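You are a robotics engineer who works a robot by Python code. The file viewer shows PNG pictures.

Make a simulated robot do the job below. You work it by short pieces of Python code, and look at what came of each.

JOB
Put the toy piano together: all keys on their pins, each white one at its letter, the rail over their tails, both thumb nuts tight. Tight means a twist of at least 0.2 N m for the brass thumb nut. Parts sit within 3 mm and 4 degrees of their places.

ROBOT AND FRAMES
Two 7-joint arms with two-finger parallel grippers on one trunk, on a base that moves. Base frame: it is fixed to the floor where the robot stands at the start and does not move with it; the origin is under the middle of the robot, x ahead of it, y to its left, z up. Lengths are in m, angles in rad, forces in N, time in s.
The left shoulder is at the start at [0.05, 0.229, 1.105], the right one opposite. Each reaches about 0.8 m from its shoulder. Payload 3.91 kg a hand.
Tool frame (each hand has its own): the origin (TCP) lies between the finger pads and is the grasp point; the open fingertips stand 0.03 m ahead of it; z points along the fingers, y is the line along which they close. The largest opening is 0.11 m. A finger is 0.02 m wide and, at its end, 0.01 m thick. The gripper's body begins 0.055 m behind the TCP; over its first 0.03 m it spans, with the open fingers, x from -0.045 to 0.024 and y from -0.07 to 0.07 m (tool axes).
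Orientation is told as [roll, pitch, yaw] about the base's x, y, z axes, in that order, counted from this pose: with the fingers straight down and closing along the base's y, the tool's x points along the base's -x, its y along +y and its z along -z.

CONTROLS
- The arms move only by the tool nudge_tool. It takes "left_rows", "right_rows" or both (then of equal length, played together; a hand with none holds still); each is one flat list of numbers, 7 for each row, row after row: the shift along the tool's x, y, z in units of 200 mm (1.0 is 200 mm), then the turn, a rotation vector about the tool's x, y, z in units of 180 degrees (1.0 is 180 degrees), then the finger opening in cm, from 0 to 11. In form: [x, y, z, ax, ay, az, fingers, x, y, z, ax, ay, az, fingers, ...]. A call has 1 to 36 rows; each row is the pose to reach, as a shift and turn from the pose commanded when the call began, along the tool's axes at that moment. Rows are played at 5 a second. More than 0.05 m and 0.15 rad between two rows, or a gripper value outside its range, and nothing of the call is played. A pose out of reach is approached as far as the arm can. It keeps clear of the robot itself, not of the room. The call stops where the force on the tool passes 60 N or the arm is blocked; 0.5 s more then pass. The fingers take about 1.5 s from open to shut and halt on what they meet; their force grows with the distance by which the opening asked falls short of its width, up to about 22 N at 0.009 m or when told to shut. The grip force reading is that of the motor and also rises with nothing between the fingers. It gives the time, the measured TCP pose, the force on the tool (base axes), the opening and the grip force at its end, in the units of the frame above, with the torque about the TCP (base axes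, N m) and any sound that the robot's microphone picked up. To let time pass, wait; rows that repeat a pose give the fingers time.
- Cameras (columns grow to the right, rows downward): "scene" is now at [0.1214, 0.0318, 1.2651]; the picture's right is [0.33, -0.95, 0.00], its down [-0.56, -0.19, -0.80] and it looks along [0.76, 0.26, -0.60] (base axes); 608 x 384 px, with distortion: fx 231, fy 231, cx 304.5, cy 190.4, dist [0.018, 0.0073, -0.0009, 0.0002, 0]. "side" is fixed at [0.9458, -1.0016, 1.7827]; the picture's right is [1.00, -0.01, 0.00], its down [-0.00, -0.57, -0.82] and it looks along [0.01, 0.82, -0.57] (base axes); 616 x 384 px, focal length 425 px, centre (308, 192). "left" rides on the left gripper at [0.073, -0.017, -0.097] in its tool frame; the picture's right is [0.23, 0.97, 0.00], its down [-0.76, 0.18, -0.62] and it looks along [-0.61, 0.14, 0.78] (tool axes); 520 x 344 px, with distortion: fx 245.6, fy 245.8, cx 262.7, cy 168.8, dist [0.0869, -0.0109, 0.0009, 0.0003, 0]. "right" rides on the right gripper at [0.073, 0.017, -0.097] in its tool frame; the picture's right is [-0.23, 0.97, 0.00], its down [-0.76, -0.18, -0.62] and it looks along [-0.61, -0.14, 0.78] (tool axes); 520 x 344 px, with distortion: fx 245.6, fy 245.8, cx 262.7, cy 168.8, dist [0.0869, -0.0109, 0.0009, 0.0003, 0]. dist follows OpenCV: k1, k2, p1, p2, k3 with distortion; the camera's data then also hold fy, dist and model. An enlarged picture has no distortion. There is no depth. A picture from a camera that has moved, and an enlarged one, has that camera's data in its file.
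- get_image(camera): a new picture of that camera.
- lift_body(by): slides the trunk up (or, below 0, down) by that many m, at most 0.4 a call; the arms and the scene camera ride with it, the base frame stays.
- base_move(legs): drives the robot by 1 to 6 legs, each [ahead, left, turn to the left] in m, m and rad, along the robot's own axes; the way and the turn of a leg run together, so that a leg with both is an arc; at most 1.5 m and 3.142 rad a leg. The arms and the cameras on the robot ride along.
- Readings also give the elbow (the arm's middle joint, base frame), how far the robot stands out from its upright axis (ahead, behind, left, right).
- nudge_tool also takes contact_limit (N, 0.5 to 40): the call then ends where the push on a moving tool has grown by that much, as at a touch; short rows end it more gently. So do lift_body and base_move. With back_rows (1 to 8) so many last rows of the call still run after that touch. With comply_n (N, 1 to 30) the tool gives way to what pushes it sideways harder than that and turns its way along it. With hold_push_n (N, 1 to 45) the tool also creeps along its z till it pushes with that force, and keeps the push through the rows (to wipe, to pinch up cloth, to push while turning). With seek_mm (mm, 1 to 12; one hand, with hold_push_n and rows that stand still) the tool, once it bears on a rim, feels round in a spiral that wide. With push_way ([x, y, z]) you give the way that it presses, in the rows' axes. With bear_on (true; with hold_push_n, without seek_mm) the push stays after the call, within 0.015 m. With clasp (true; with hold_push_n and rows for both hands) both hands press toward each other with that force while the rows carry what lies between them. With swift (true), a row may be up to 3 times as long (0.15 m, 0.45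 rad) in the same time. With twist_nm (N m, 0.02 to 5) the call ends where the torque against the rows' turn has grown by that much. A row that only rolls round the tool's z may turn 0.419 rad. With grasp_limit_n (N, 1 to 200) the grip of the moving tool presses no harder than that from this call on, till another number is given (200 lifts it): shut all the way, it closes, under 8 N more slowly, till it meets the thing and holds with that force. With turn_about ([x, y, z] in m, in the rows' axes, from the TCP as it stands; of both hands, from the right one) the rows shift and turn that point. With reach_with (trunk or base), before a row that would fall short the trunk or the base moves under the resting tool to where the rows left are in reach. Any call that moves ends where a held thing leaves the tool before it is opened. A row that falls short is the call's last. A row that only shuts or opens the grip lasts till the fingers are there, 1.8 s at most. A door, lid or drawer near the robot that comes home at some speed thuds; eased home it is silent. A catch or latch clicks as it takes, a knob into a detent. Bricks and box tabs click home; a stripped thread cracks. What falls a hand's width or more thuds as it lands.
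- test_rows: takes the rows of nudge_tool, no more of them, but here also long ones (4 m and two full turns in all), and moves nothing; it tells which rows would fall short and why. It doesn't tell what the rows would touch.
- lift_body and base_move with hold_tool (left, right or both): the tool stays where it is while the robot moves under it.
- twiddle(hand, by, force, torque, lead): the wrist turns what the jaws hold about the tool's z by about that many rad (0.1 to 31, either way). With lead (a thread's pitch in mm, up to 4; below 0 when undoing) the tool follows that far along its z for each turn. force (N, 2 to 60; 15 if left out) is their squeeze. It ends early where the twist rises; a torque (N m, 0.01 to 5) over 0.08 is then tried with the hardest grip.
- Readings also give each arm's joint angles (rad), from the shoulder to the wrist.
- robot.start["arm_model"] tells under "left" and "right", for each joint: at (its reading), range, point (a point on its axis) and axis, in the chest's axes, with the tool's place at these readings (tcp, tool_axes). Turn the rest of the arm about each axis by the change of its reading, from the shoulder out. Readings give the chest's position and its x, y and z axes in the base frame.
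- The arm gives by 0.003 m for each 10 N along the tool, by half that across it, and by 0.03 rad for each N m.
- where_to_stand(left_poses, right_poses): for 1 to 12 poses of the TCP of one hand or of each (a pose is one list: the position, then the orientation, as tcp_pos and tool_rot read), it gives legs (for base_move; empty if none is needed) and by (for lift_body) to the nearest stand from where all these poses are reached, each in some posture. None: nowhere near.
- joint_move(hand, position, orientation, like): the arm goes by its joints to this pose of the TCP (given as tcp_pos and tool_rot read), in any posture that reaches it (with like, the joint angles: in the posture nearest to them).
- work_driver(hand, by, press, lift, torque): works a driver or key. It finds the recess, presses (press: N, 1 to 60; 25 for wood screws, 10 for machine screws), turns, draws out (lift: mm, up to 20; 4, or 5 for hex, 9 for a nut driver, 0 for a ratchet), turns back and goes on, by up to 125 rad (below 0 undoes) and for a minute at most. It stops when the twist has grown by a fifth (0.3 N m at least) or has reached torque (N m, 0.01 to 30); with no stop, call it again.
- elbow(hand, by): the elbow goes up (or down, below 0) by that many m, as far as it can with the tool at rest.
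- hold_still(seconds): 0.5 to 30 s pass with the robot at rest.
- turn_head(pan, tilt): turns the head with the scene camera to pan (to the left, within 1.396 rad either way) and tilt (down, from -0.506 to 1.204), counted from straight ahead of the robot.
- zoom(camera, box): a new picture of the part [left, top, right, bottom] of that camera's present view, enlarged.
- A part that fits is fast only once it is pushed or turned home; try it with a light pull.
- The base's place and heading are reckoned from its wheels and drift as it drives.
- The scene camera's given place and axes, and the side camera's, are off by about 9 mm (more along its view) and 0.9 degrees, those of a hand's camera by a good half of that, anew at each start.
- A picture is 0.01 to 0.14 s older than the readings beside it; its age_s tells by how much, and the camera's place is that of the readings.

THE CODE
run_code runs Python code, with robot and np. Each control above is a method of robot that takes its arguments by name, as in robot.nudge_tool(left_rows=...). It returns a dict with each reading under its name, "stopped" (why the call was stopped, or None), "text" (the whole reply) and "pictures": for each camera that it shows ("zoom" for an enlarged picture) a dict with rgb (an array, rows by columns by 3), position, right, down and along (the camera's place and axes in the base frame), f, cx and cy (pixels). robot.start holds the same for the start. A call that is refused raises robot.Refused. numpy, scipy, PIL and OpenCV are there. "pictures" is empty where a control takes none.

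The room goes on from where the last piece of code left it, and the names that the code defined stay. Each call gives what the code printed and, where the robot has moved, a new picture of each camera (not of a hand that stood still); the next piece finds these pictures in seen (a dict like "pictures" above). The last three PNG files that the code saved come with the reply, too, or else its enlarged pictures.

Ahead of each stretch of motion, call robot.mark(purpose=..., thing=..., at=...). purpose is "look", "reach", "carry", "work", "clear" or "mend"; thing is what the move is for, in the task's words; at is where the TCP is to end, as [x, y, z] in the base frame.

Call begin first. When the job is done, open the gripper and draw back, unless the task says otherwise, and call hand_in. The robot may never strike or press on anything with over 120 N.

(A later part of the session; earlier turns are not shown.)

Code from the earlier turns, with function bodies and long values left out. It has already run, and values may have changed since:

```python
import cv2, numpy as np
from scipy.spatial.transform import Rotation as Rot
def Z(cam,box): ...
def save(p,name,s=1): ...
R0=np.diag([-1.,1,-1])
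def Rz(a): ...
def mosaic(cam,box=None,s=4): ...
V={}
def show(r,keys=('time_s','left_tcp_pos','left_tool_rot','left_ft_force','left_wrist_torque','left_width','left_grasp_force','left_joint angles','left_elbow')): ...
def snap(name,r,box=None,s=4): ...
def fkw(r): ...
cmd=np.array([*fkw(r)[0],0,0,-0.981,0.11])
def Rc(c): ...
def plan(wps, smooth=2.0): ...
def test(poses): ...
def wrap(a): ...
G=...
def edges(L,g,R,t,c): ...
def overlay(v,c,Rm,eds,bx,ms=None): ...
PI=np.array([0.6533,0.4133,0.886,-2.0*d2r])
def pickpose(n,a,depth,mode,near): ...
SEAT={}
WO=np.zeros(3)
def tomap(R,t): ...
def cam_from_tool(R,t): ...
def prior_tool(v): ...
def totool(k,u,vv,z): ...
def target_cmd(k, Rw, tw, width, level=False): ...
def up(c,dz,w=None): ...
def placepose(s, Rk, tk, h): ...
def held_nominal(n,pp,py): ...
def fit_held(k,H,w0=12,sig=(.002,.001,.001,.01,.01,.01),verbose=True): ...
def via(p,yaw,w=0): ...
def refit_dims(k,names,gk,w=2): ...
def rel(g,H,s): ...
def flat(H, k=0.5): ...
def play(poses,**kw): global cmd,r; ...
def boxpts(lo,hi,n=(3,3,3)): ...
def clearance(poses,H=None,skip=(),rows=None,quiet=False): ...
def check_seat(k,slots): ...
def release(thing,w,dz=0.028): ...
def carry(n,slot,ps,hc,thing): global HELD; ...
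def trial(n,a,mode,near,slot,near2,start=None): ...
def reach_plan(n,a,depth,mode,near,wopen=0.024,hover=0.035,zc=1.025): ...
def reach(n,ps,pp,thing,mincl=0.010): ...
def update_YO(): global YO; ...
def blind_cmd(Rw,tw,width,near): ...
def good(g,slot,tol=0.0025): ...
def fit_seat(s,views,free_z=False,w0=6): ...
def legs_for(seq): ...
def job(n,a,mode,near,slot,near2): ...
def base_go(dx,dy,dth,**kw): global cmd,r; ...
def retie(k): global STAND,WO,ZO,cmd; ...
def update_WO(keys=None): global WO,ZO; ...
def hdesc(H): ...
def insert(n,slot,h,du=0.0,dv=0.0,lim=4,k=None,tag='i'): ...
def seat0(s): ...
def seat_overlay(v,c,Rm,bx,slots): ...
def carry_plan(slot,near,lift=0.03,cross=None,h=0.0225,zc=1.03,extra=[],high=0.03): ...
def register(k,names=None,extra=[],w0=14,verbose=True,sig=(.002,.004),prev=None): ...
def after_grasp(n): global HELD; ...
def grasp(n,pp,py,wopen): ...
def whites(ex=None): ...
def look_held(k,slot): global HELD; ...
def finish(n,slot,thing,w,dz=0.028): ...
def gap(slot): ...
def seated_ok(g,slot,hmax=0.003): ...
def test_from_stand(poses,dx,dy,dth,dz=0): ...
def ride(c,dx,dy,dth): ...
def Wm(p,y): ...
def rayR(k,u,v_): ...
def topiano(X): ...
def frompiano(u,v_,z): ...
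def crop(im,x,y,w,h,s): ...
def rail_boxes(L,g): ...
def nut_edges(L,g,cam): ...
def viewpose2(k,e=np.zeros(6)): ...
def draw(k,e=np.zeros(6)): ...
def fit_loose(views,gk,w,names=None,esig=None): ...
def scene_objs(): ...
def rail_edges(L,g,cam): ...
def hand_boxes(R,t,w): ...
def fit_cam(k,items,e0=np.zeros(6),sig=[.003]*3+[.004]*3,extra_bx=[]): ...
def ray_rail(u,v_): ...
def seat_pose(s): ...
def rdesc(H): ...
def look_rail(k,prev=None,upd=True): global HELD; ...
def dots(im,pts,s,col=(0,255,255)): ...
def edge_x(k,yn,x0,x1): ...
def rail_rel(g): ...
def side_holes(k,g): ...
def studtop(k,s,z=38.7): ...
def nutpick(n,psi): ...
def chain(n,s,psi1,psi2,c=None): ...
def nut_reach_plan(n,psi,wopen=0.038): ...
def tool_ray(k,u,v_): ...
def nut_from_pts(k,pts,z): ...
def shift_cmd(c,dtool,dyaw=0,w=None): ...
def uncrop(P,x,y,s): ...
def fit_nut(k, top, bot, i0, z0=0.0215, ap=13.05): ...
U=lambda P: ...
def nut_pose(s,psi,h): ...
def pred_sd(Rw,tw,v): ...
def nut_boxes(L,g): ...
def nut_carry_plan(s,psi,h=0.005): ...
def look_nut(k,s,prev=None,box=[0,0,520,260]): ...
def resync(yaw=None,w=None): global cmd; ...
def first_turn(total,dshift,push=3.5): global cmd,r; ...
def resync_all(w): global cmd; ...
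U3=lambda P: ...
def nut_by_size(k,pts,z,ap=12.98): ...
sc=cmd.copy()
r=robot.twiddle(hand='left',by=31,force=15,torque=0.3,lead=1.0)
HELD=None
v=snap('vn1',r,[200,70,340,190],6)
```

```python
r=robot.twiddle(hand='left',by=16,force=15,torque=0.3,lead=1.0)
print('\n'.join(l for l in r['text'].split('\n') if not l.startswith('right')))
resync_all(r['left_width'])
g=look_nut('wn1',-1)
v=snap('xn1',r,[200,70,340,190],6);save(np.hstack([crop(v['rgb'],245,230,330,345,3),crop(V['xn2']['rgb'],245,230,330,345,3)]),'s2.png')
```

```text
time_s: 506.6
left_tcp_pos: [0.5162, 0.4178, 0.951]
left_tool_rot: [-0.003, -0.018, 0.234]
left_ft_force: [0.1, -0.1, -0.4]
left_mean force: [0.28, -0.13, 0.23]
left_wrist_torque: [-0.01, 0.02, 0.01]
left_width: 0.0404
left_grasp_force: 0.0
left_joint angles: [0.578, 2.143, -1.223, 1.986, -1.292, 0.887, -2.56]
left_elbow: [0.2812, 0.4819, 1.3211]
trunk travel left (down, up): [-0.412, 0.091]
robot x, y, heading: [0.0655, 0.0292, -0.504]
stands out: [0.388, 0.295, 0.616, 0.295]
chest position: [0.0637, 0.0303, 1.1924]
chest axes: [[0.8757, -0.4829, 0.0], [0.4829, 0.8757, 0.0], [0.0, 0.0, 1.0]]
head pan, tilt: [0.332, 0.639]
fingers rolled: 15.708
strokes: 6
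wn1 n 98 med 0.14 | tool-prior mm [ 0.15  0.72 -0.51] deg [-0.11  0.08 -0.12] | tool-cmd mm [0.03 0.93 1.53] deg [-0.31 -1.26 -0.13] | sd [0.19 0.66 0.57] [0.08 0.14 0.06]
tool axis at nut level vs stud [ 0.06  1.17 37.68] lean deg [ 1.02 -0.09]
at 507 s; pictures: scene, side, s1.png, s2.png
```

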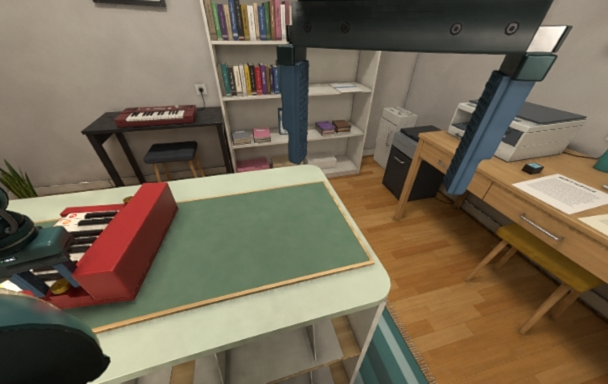

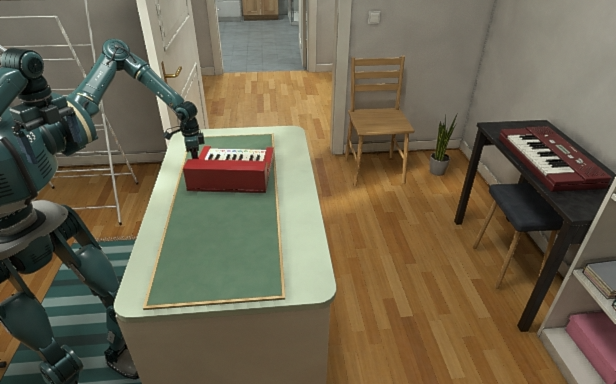

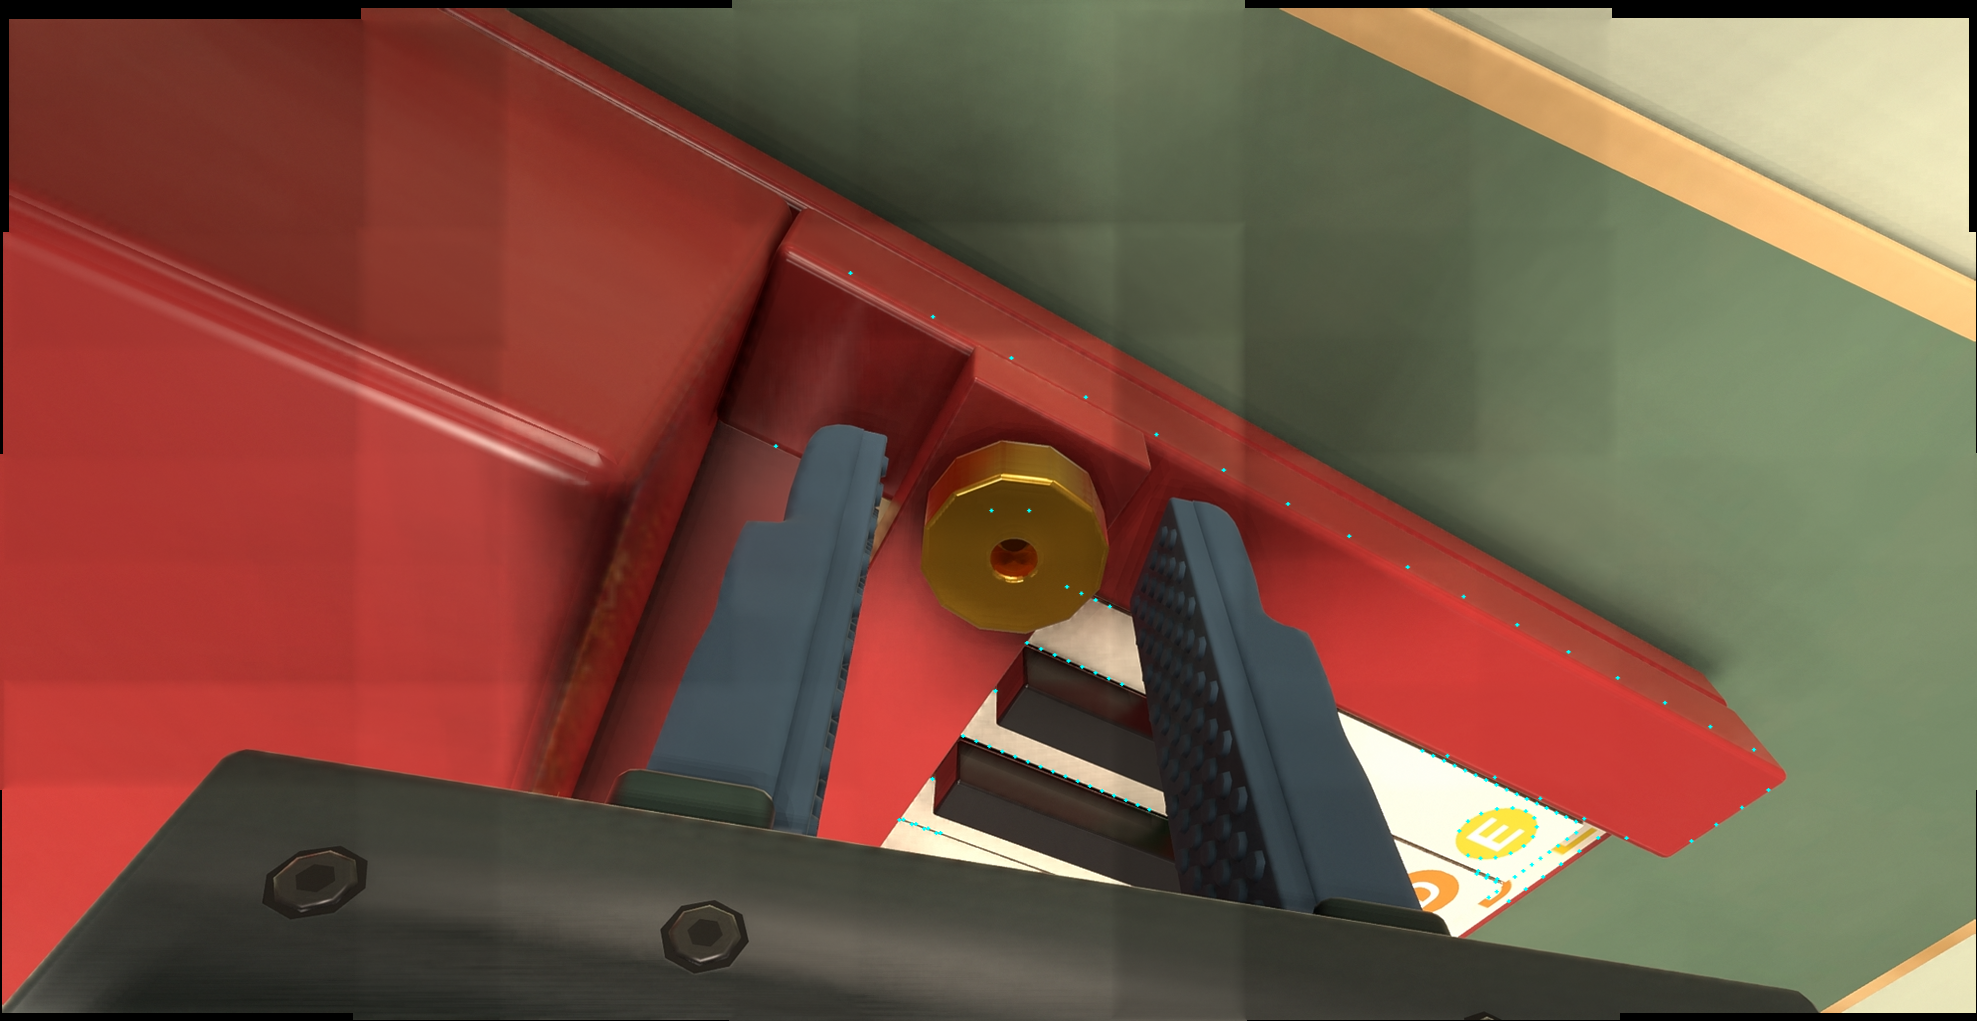

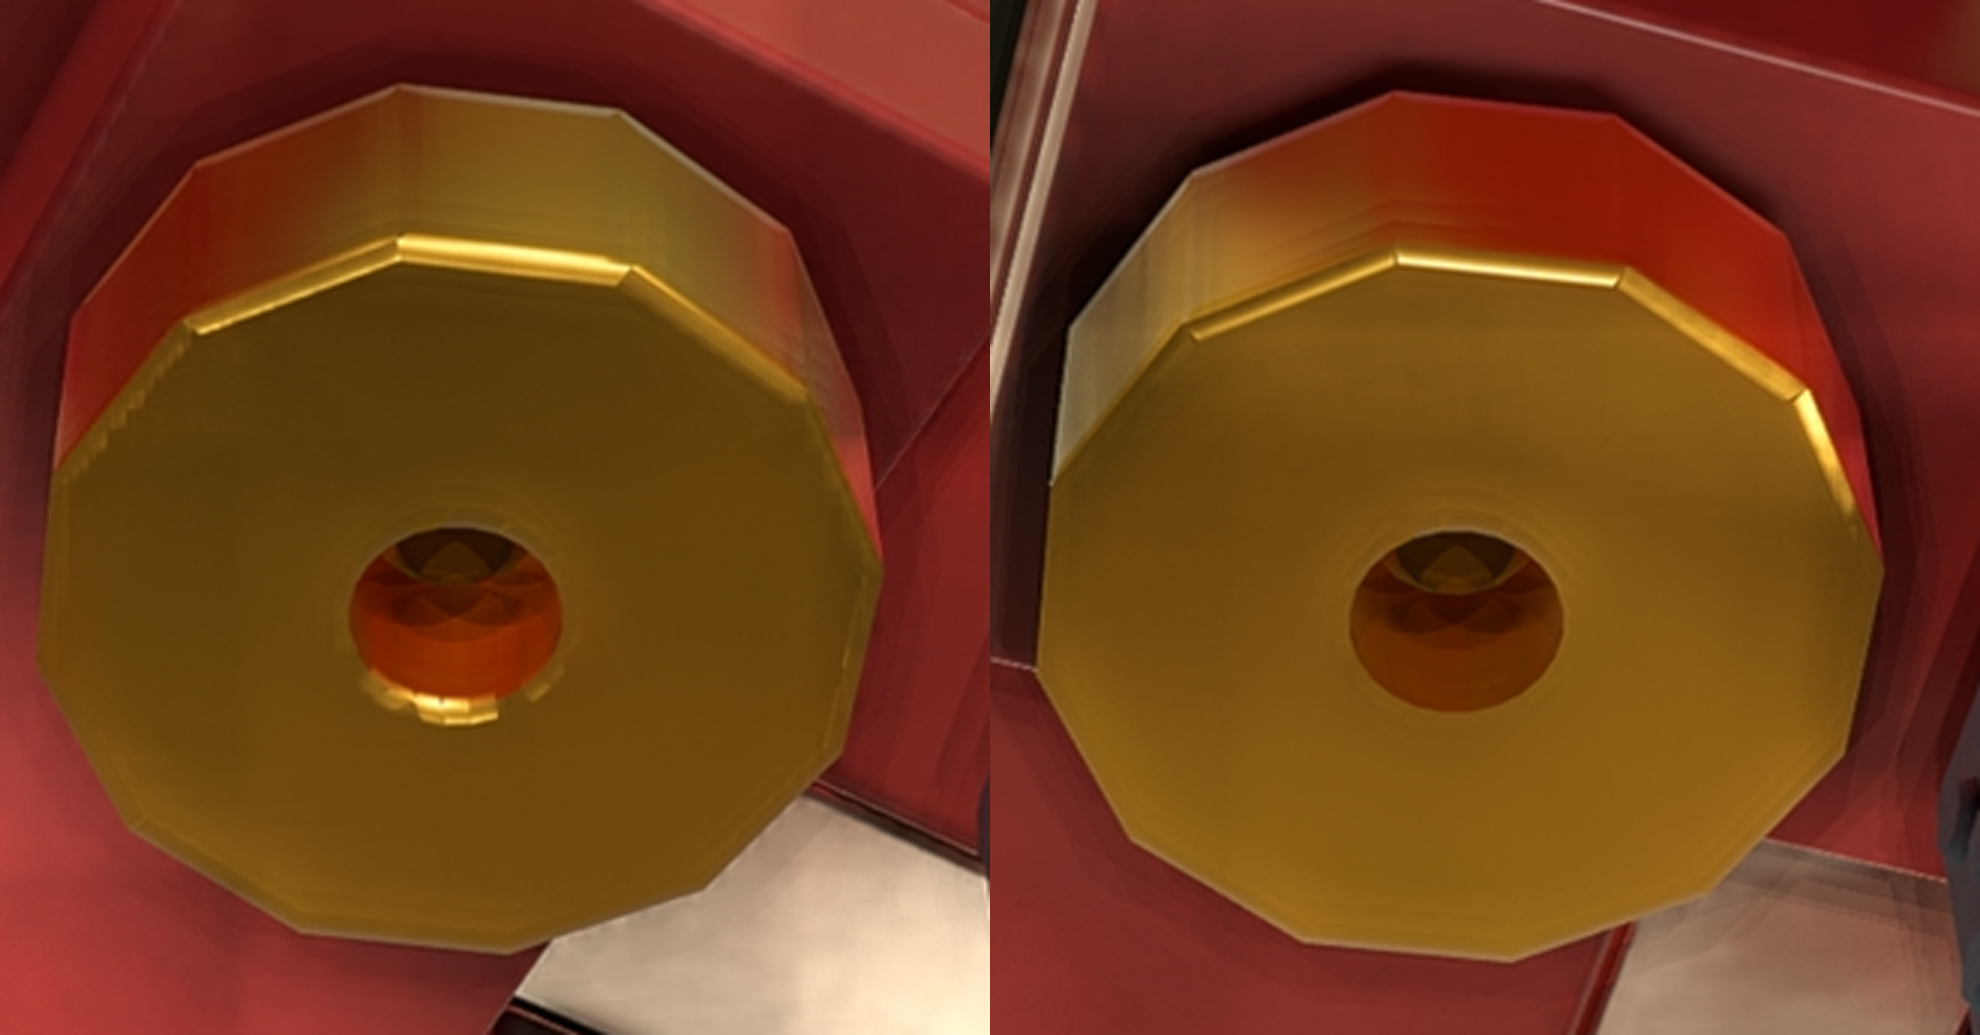

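```python
px=U3([(399,233),(632,259),(809,388),(883,573),(841,752),(704,890),(509,954),(301,932),(130,829),(37,658),(54,474),(185,317)])
m,ang=nut_by_size('xn1',px,0.0196);print(np.round(m*1000,2),ang)
print(r['left_tool_rot'],Rot.from_matrix(fkw(r)[1]@R0.T).as_euler('XYZ'),cmd)
def bore(k):
    im=V[k]['rgb'];y,x={'vn1':(446,394),'xn1':(435,397),'gn1':(433,400),'xn2':(437,400),'vn2':(443,399)}[k]
    c_=cv2.resize(im[y-52:y+52,x-52:x+52],None,fx=6,fy=6,interpolation=cv2.INTER_CUBIC).astype(float);return (255*(c_/255)**0.7).astype(np.uint8)
save(np.hstack([bore(k) for k in ('gn1','vn1','xn1')]),'s1.png')
a=Z('scene',[20,255,121,319])['rgb'];save(cv2.resize(a,None,fx=2,fy=2,interpolation=cv2.INTER_CUBIC),'s2.png')
```

```text
[ 0.37 -0.6  19.3 ] -5.801234381633938
[-0.003, -0.018, 0.234] [ 0.0008 -0.0185  0.2339] [0.5163 0.4185 0.9505 0.0033 0.0042 0.234  0.0404]
at 507 s; pictures: s1.png, s2.png
```

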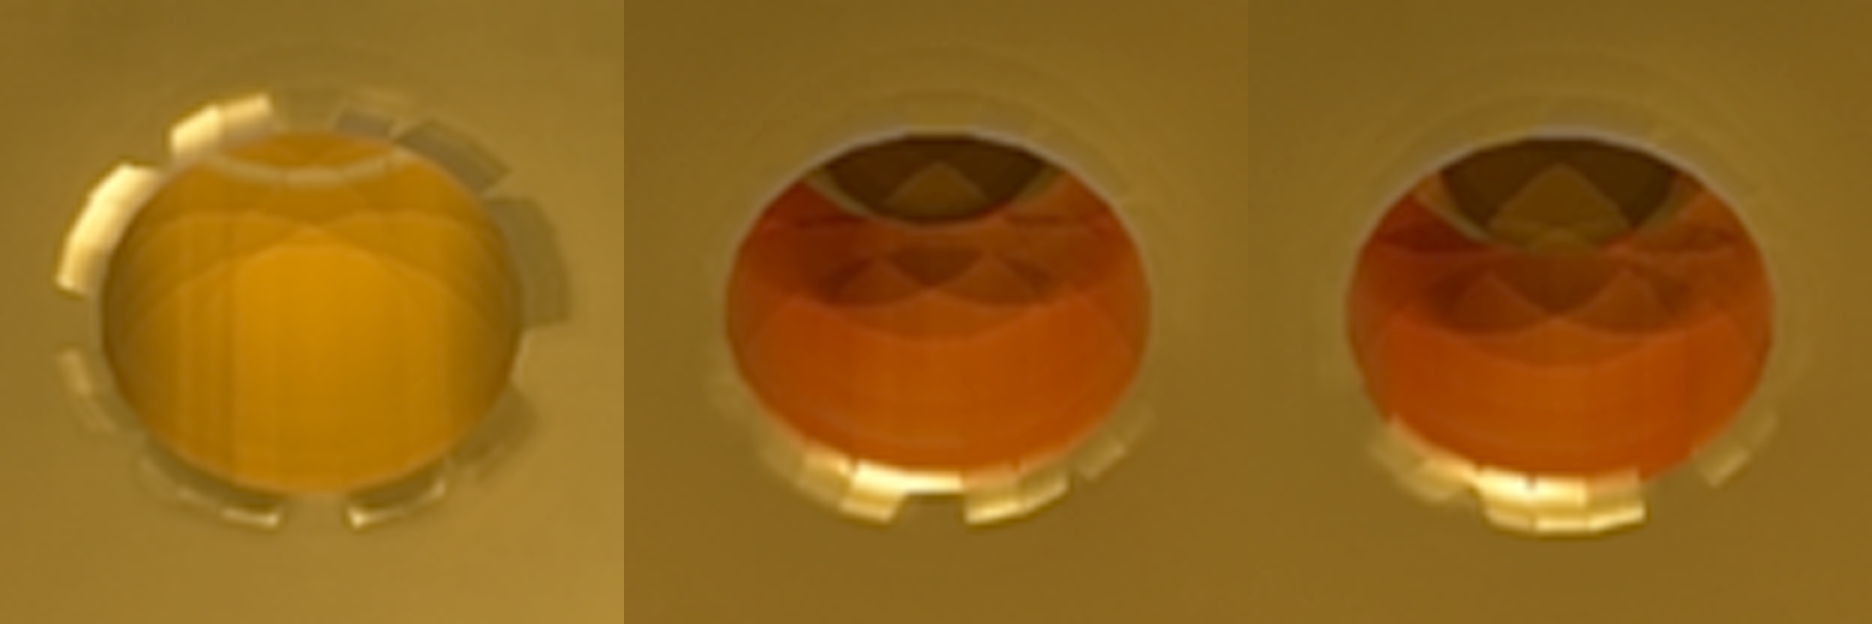

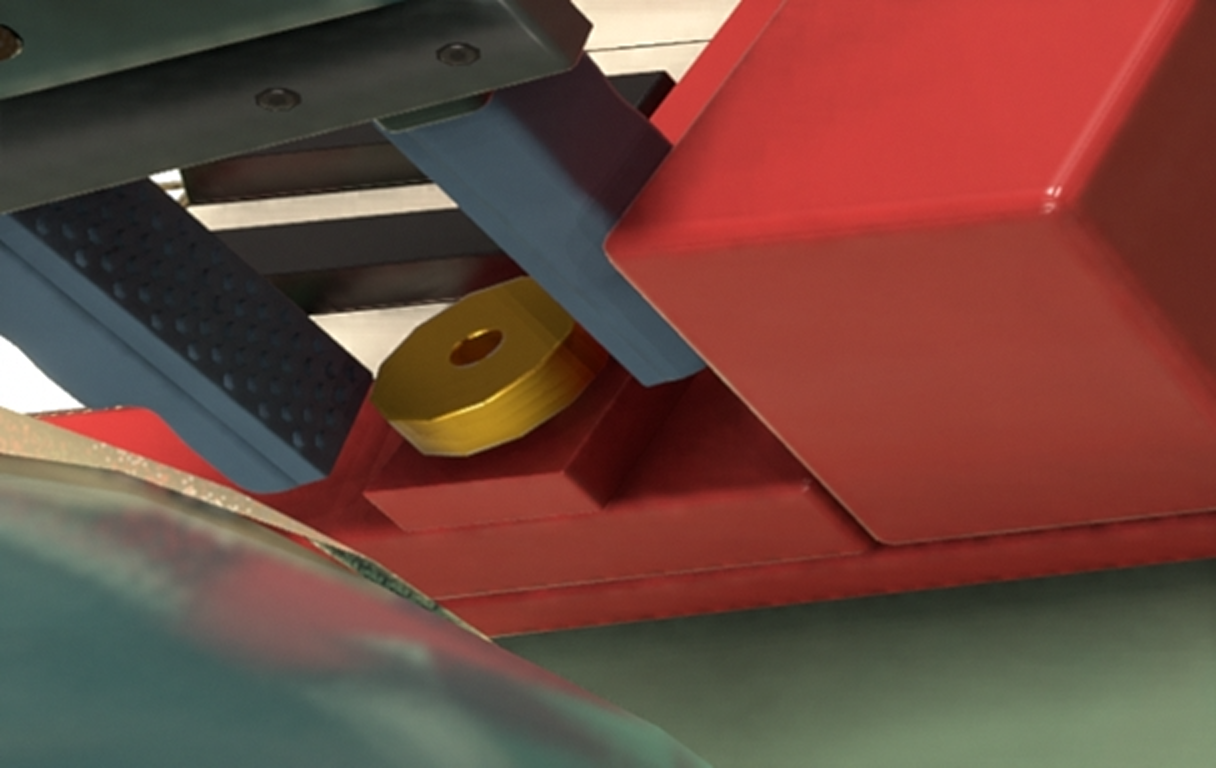

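```python
cmd[3:5]=[0.001,-0.017]
P=cmd[:3]+Rc(cmd)@np.array([m[0],m[1],0.027]);t_=cmd.copy();t_[:3]=P+[0,0,0.027];t_[3:5]=0;t_[5]+=np.pi/2;t_[6]=0.037
ps=plan([(t_,0.02)],1.0);cl=clearance(ps)
robot.mark(purpose='work',thing='thumb nut',at=[float(x) for x in t_[:3]])
play(np.vstack([ps,up(t_,0,0.0)]),grasp_limit_n=200)
print(r['text'].split('\n')[-1]);T0=np.array(r['left_wrist_torque'])
v=snap('yn1',r,[200,70,340,190],6);save(crop(v['rgb'],245,230,330,345,3),'s2.png')
```

```text
1:5finger-rail 2:5finger-rail 3:5finger-rail 4:5finger-rail 5:5finger-rail 6:5finger-rail 7:5finger-rail 8:5finger-rail 9:5finger-rail 10:5finger-rail 11:5finger-rail 12:5finger-rail 13:5finger-rail
stopped: None | time_s=510.1 tcp_pos=[0.517, 0.4172, 0.9522] tool_rot=[0.0, -0.001, 1.804] ft_force=[0.5, -0.1, -0.7] wrist_torque=[-0.04, -0.02, 0.01] width=0.0247 grasp_force=21.8 joint angles=[0.323, 2.192, -1.112, 1.976, -1.14, 0.763, -1.063] elbow=[0.3056, 0.4566, 1.3542]
head pan, tilt: [0.332, 0.639]
at 510 s; pictures: scene, left, side, s2.png
```

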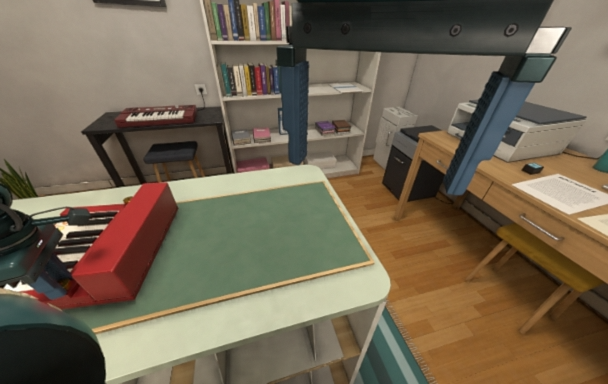

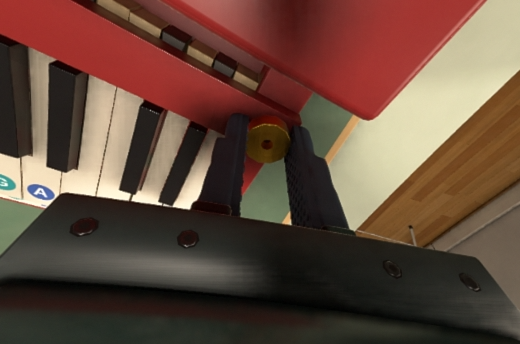

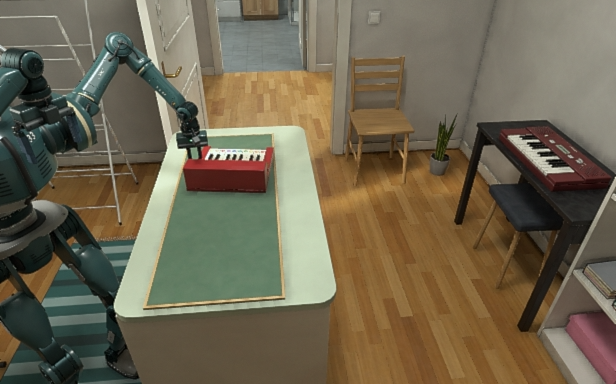

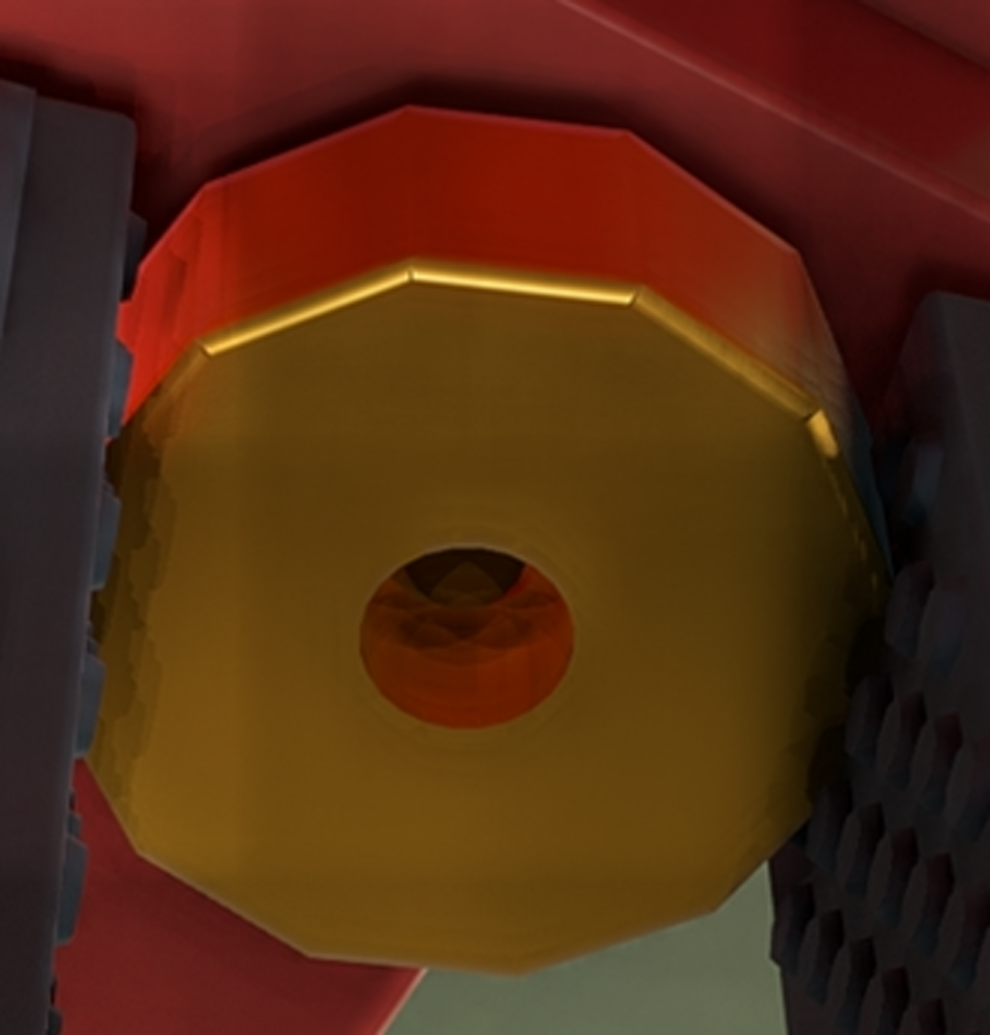

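```python
def slow_turn(total,step,lim):
    global r,cmd
    an=np.arange(1,int(round(total/step))+1)*step
    rows=[x for a in an for x in (0.,0.,float(a/2/np.pi*0.001/0.2),0.,0.,float(a/np.pi),0.)]
    y0=r['left_tool_rot'][2];r=robot.nudge_tool(left_rows=rows,twist_nm=lim);show(r)
    d=wrap(r['left_tool_rot'][2]-y0);cmd=cmd.copy();cmd[5]+=d;print('turned',d,[ (k,r[k]) for k in r if 'sound' in k or 'mean' in k])
slow_turn(0.96,0.03,0.27)
v=snap('zn1',r,[200,70,340,190],6);save(np.hstack([crop(V['yn1']['rgb'],245,230,330,345,3),crop(v['rgb'],245,230,330,345,3)]),'s2.png')
```

```text
stopped: stopped in row 3 (left hand): the torque grew by the amount asked; the commanded pose is now the measured one | time_s=511.2 tcp_pos=[0.5169, 0.4174, 0.9522] tool_rot=[0.0, -0.003, 1.758] ft_force=[0.2, 0.1, 0.6] wrist_torque=[0.03, 0.15, -0.14] width=0.0246 grasp_force=21.8 joint angles=[0.332, 2.189, -1.115, 1.976, -1.145, 0.768, -1.108] elbow=[0.3061, 0.4601, 1.3519]
turned -0.04600000000000026 []
at 511 s; pictures: scene, side, s2.png
```

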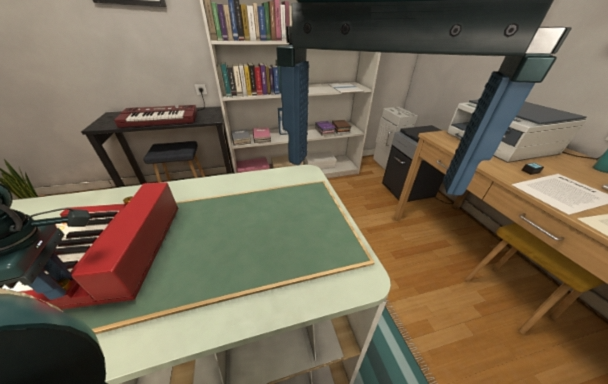

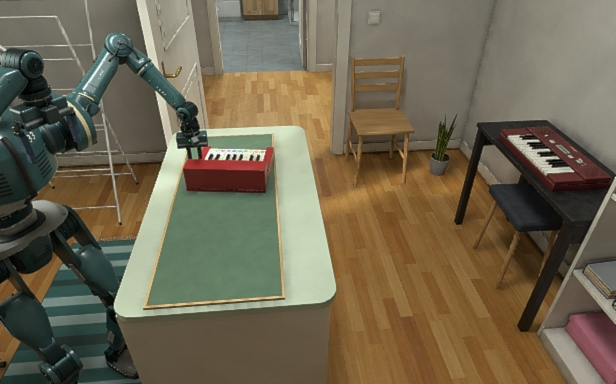

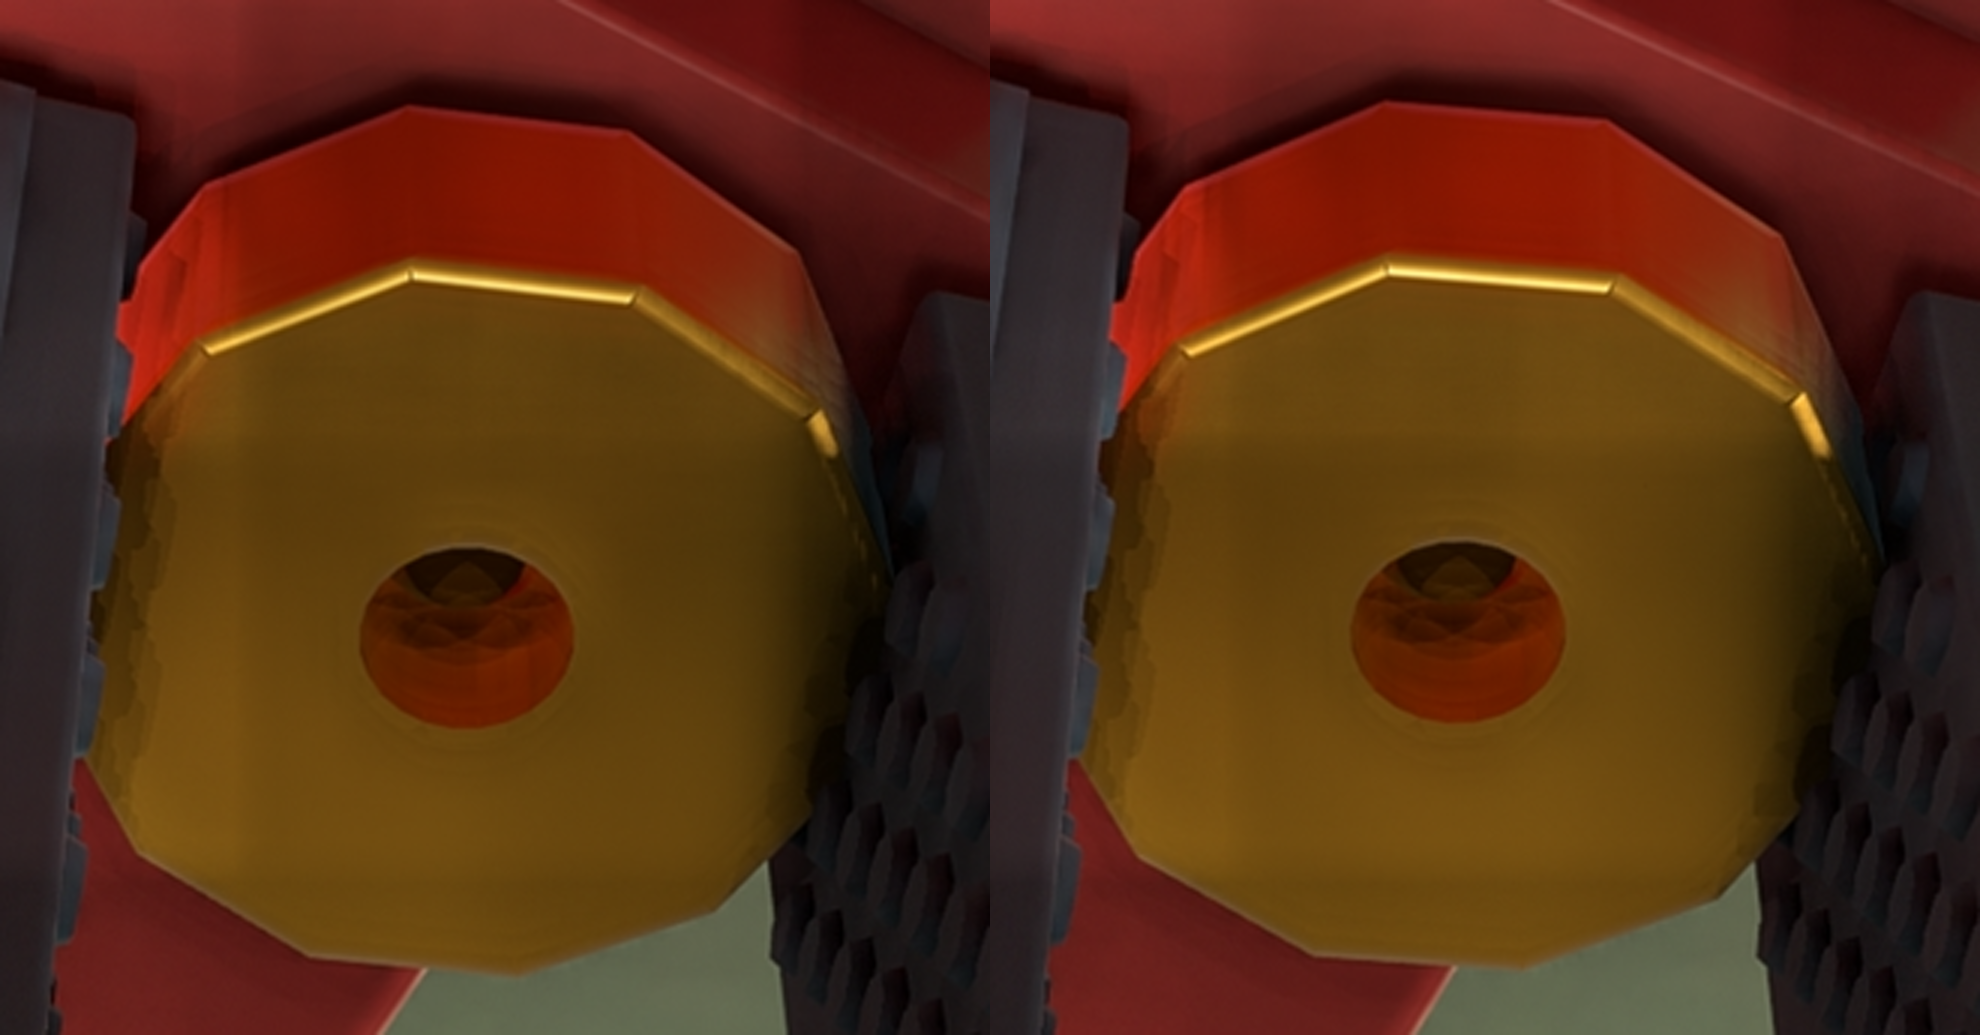

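```python
resync_all(0.0);cmd[3:5]=[0,-0.002]
o=up(cmd,0,0.038);e=o.copy();e[:3]=[0.475,0.40,1.085];e[3:5]=0;e[6]=0.06
c_=cmd.copy();cmd=o.copy();ps=plan([(up(o,0.055),0.02),(e,0.035)],2.0);cl=clearance(ps);cmd=c_
ps=np.vstack([o,ps]);t=test(ps)
if 'every row' in t['text']:
    robot.mark(purpose='clear',thing='thumb nut',at=[float(x) for x in e[:3]]);play(ps)
    v=snap('end',r,[0,0,520,260],4);g=register('end',names=['P']+whites(),w0=20)
    eds=[edges(L,G,R,t_,g['c']) for n,L,R,t_ in scene_objs() if n in SEAT or n=='rail']
    save(overlay(v,g['c'],g['Rm'],eds,g['bx']),'s1.png')
    V['sceneE']=mosaic('scene',[0,170,200,320],6);save(V['sceneE']['rgb'],'s2.png')
    V['sideE']=mosaic('side',[175,120,285,200],6);save(cv2.resize(V['sideE']['rgb'],None,fx=2,fy=2,interpolation=cv2.INTER_CUBIC),'s3.png')
```

```text
1:7finger-rail 2:14finger-rail 3:24 4:32 5:34 6:51 7:71 8:84
9 rows: every row is in reach
stopped: None | time_s=514.0 tcp_pos=[0.4747, 0.4006, 1.0844] tool_rot=[0.004, -0.002, 1.757] ft_force=[-0.5, 0.5, -0.3] wrist_torque=[0.02, -0.02, -0.02] width=0.0599 grasp_force=0.0 joint angles=[0.661, 2.473, -0.997, 2.122, -1.012, 1.175, -1.14] elbow=[0.2019, 0.452, 1.3852]
end n 669 med 0.2 | tool-prior mm [0.35 0.03 0.44] deg [ 0.01 -0.06 -0.02] | tool-cmd mm [0.13 0.35 0.71] deg [0.08 0.25 0.  ] | sd [0.13 0.12 0.15] [0.02 0.03 0.01]
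at 514 s; pictures: scene, left, side, s1.png, s2.png, s3.png
```

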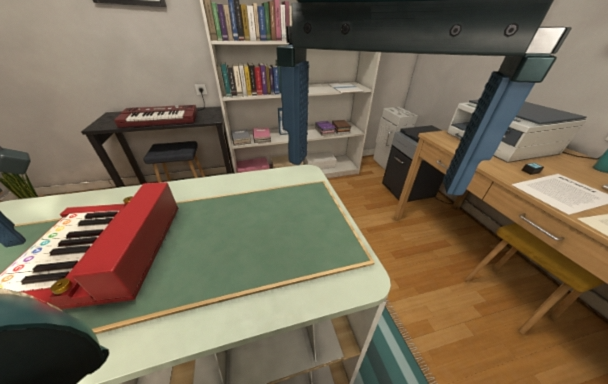

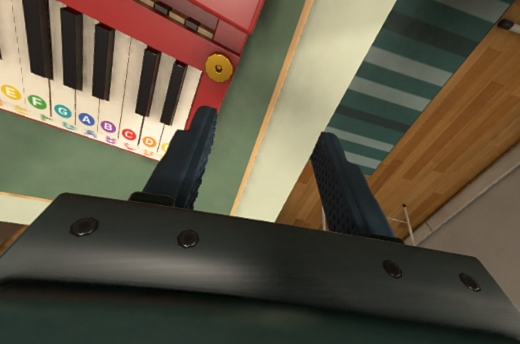

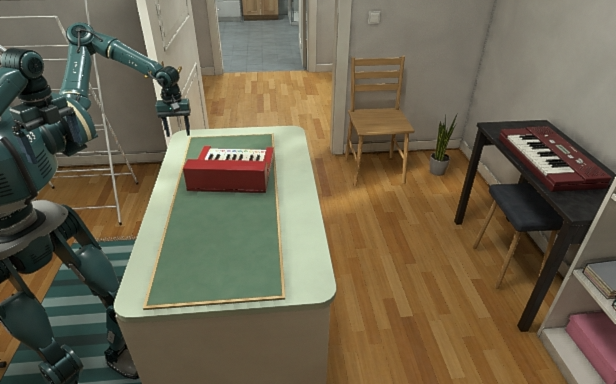

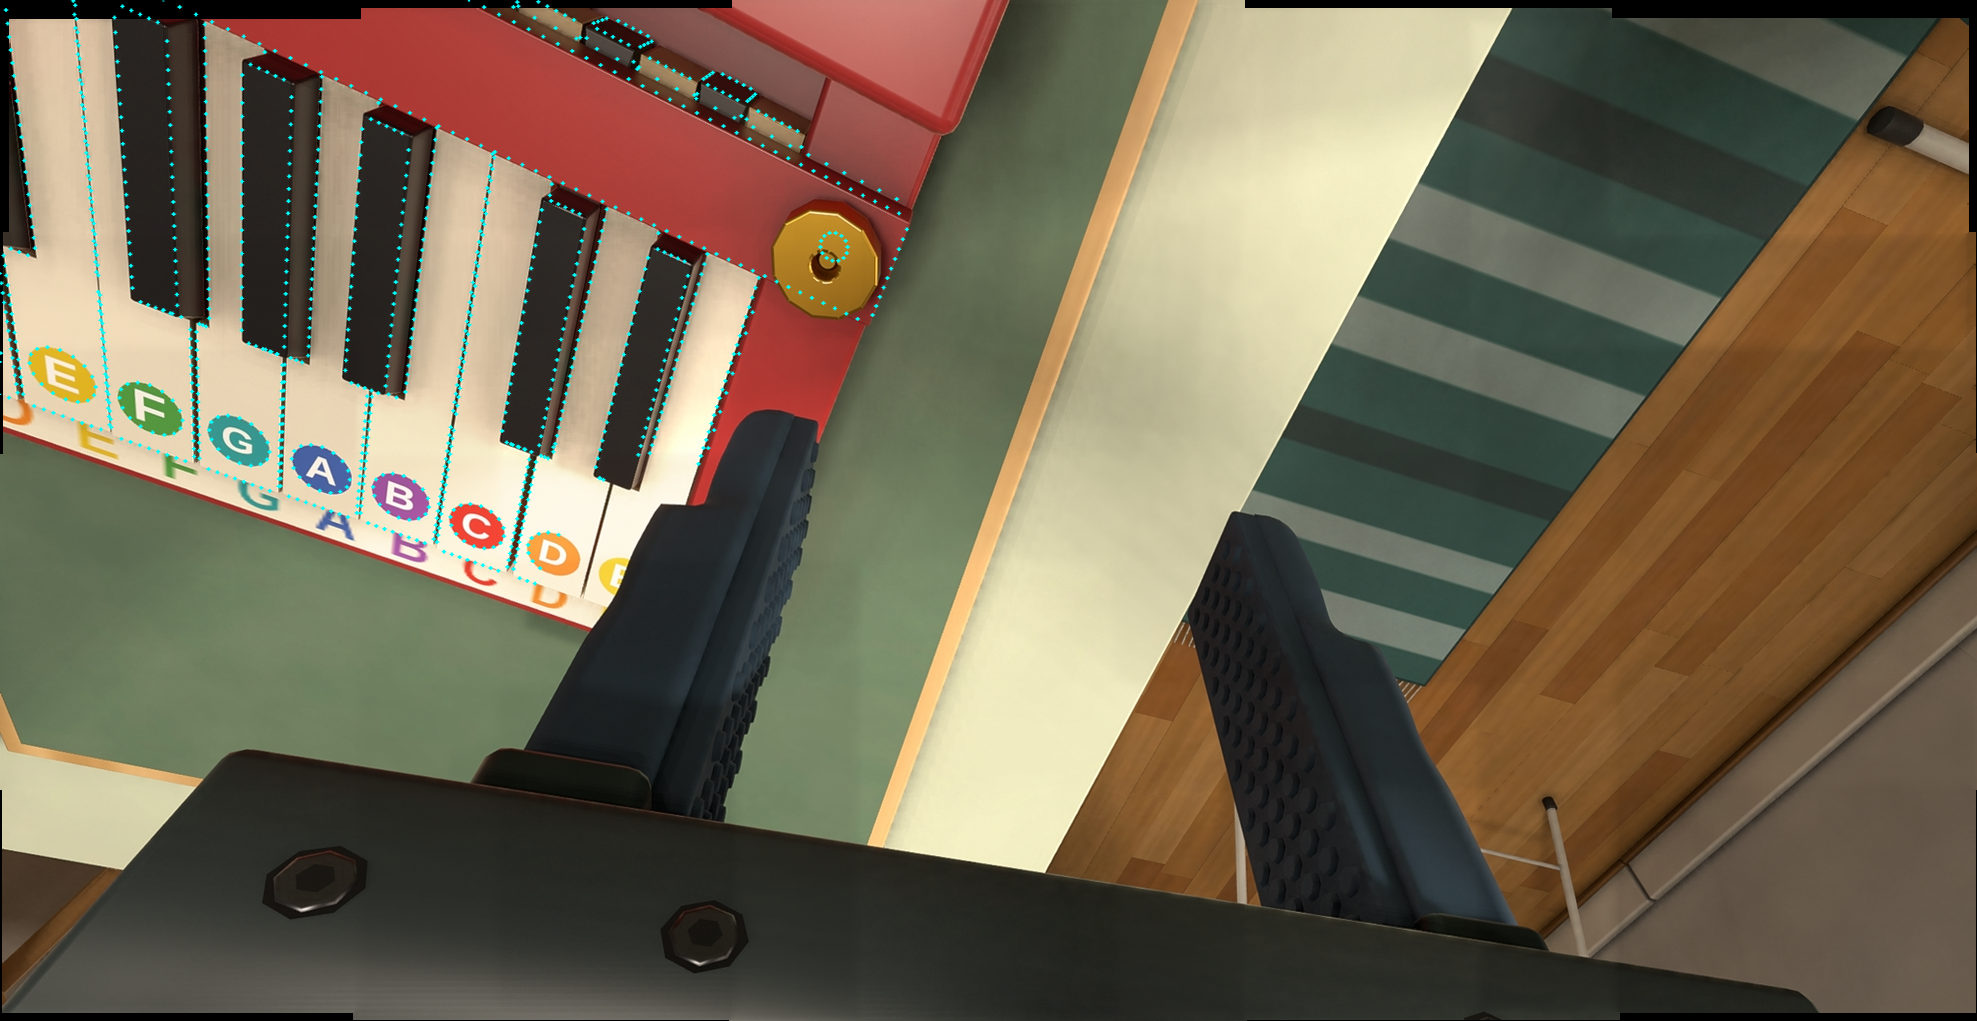

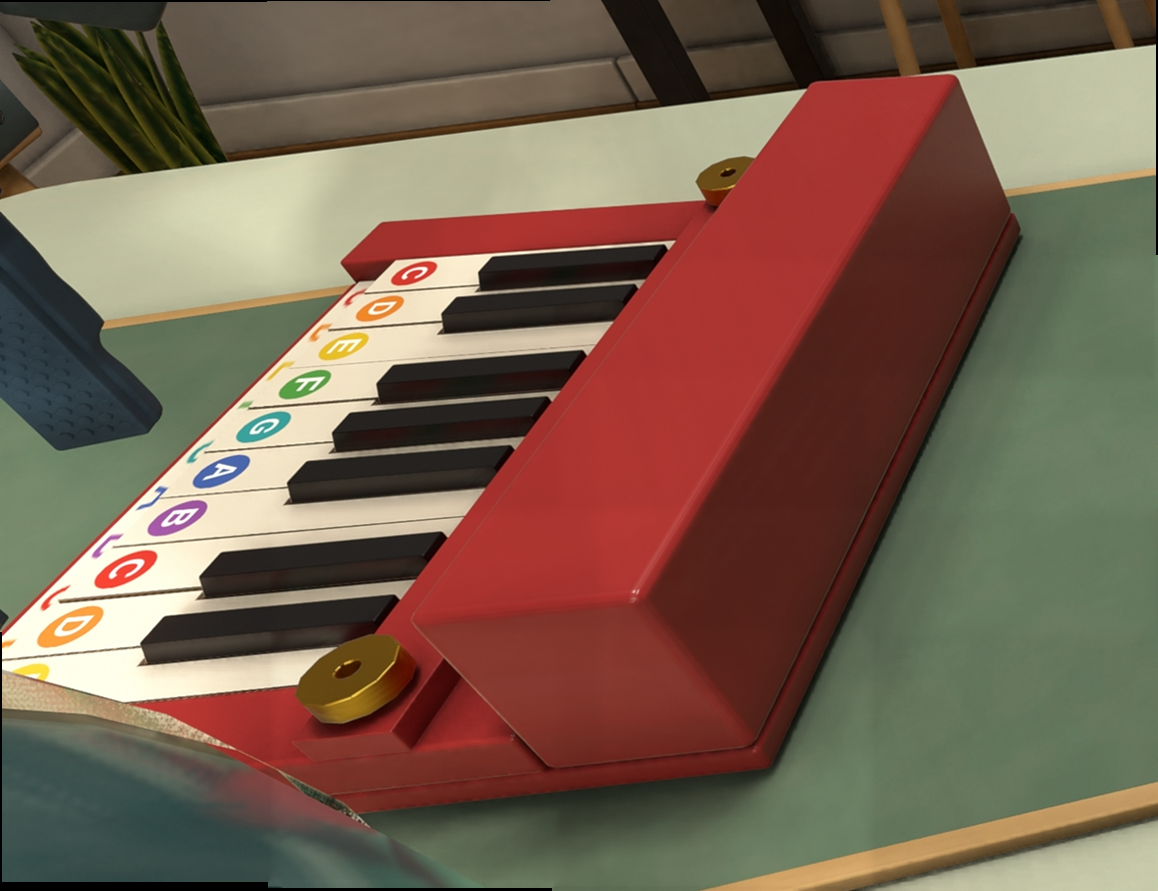

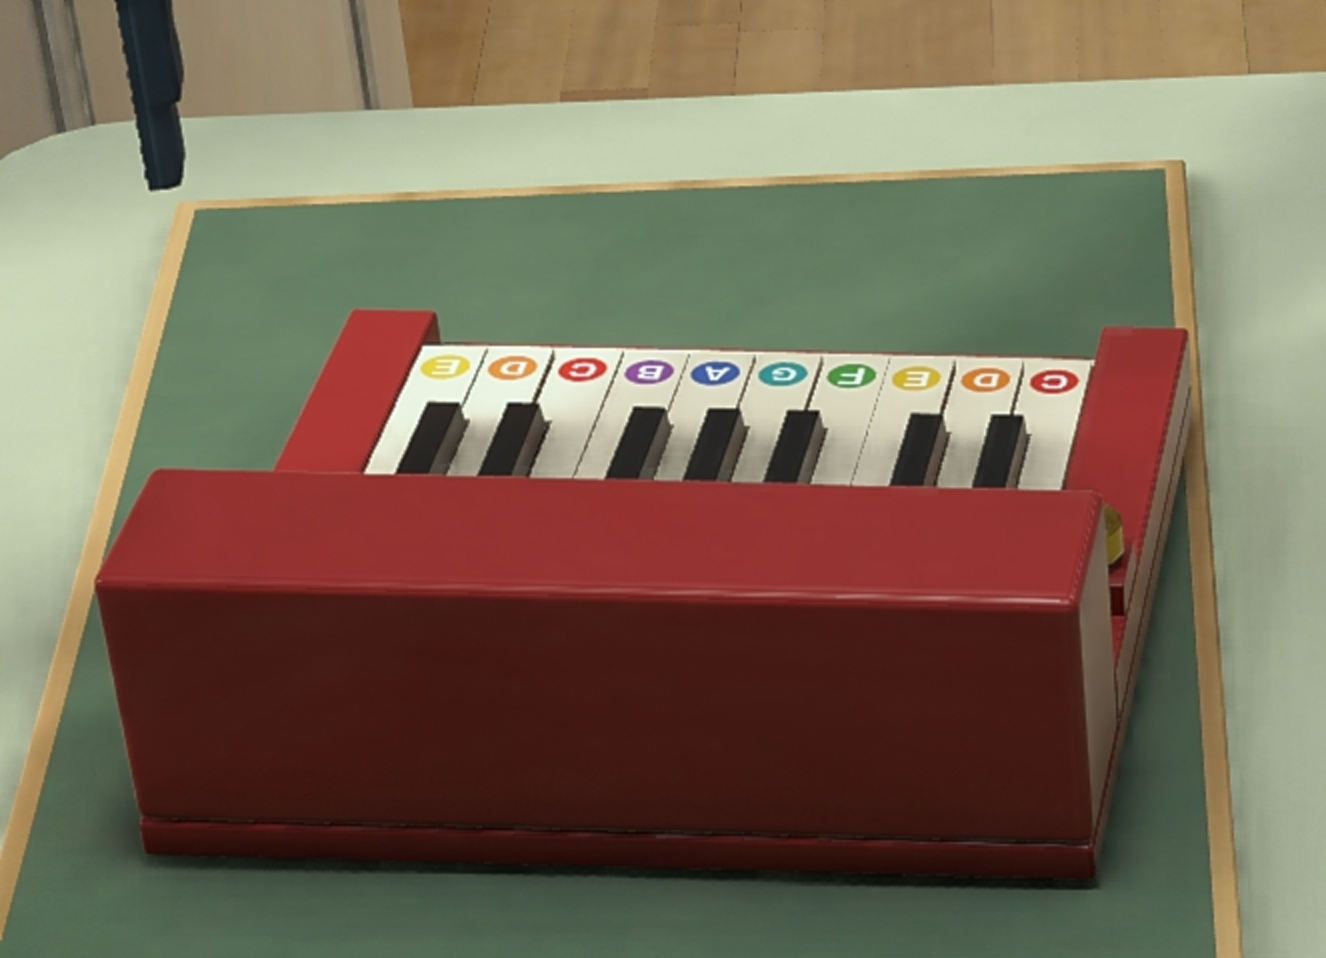

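Request:
hand_in()

```text
Handed in.
```

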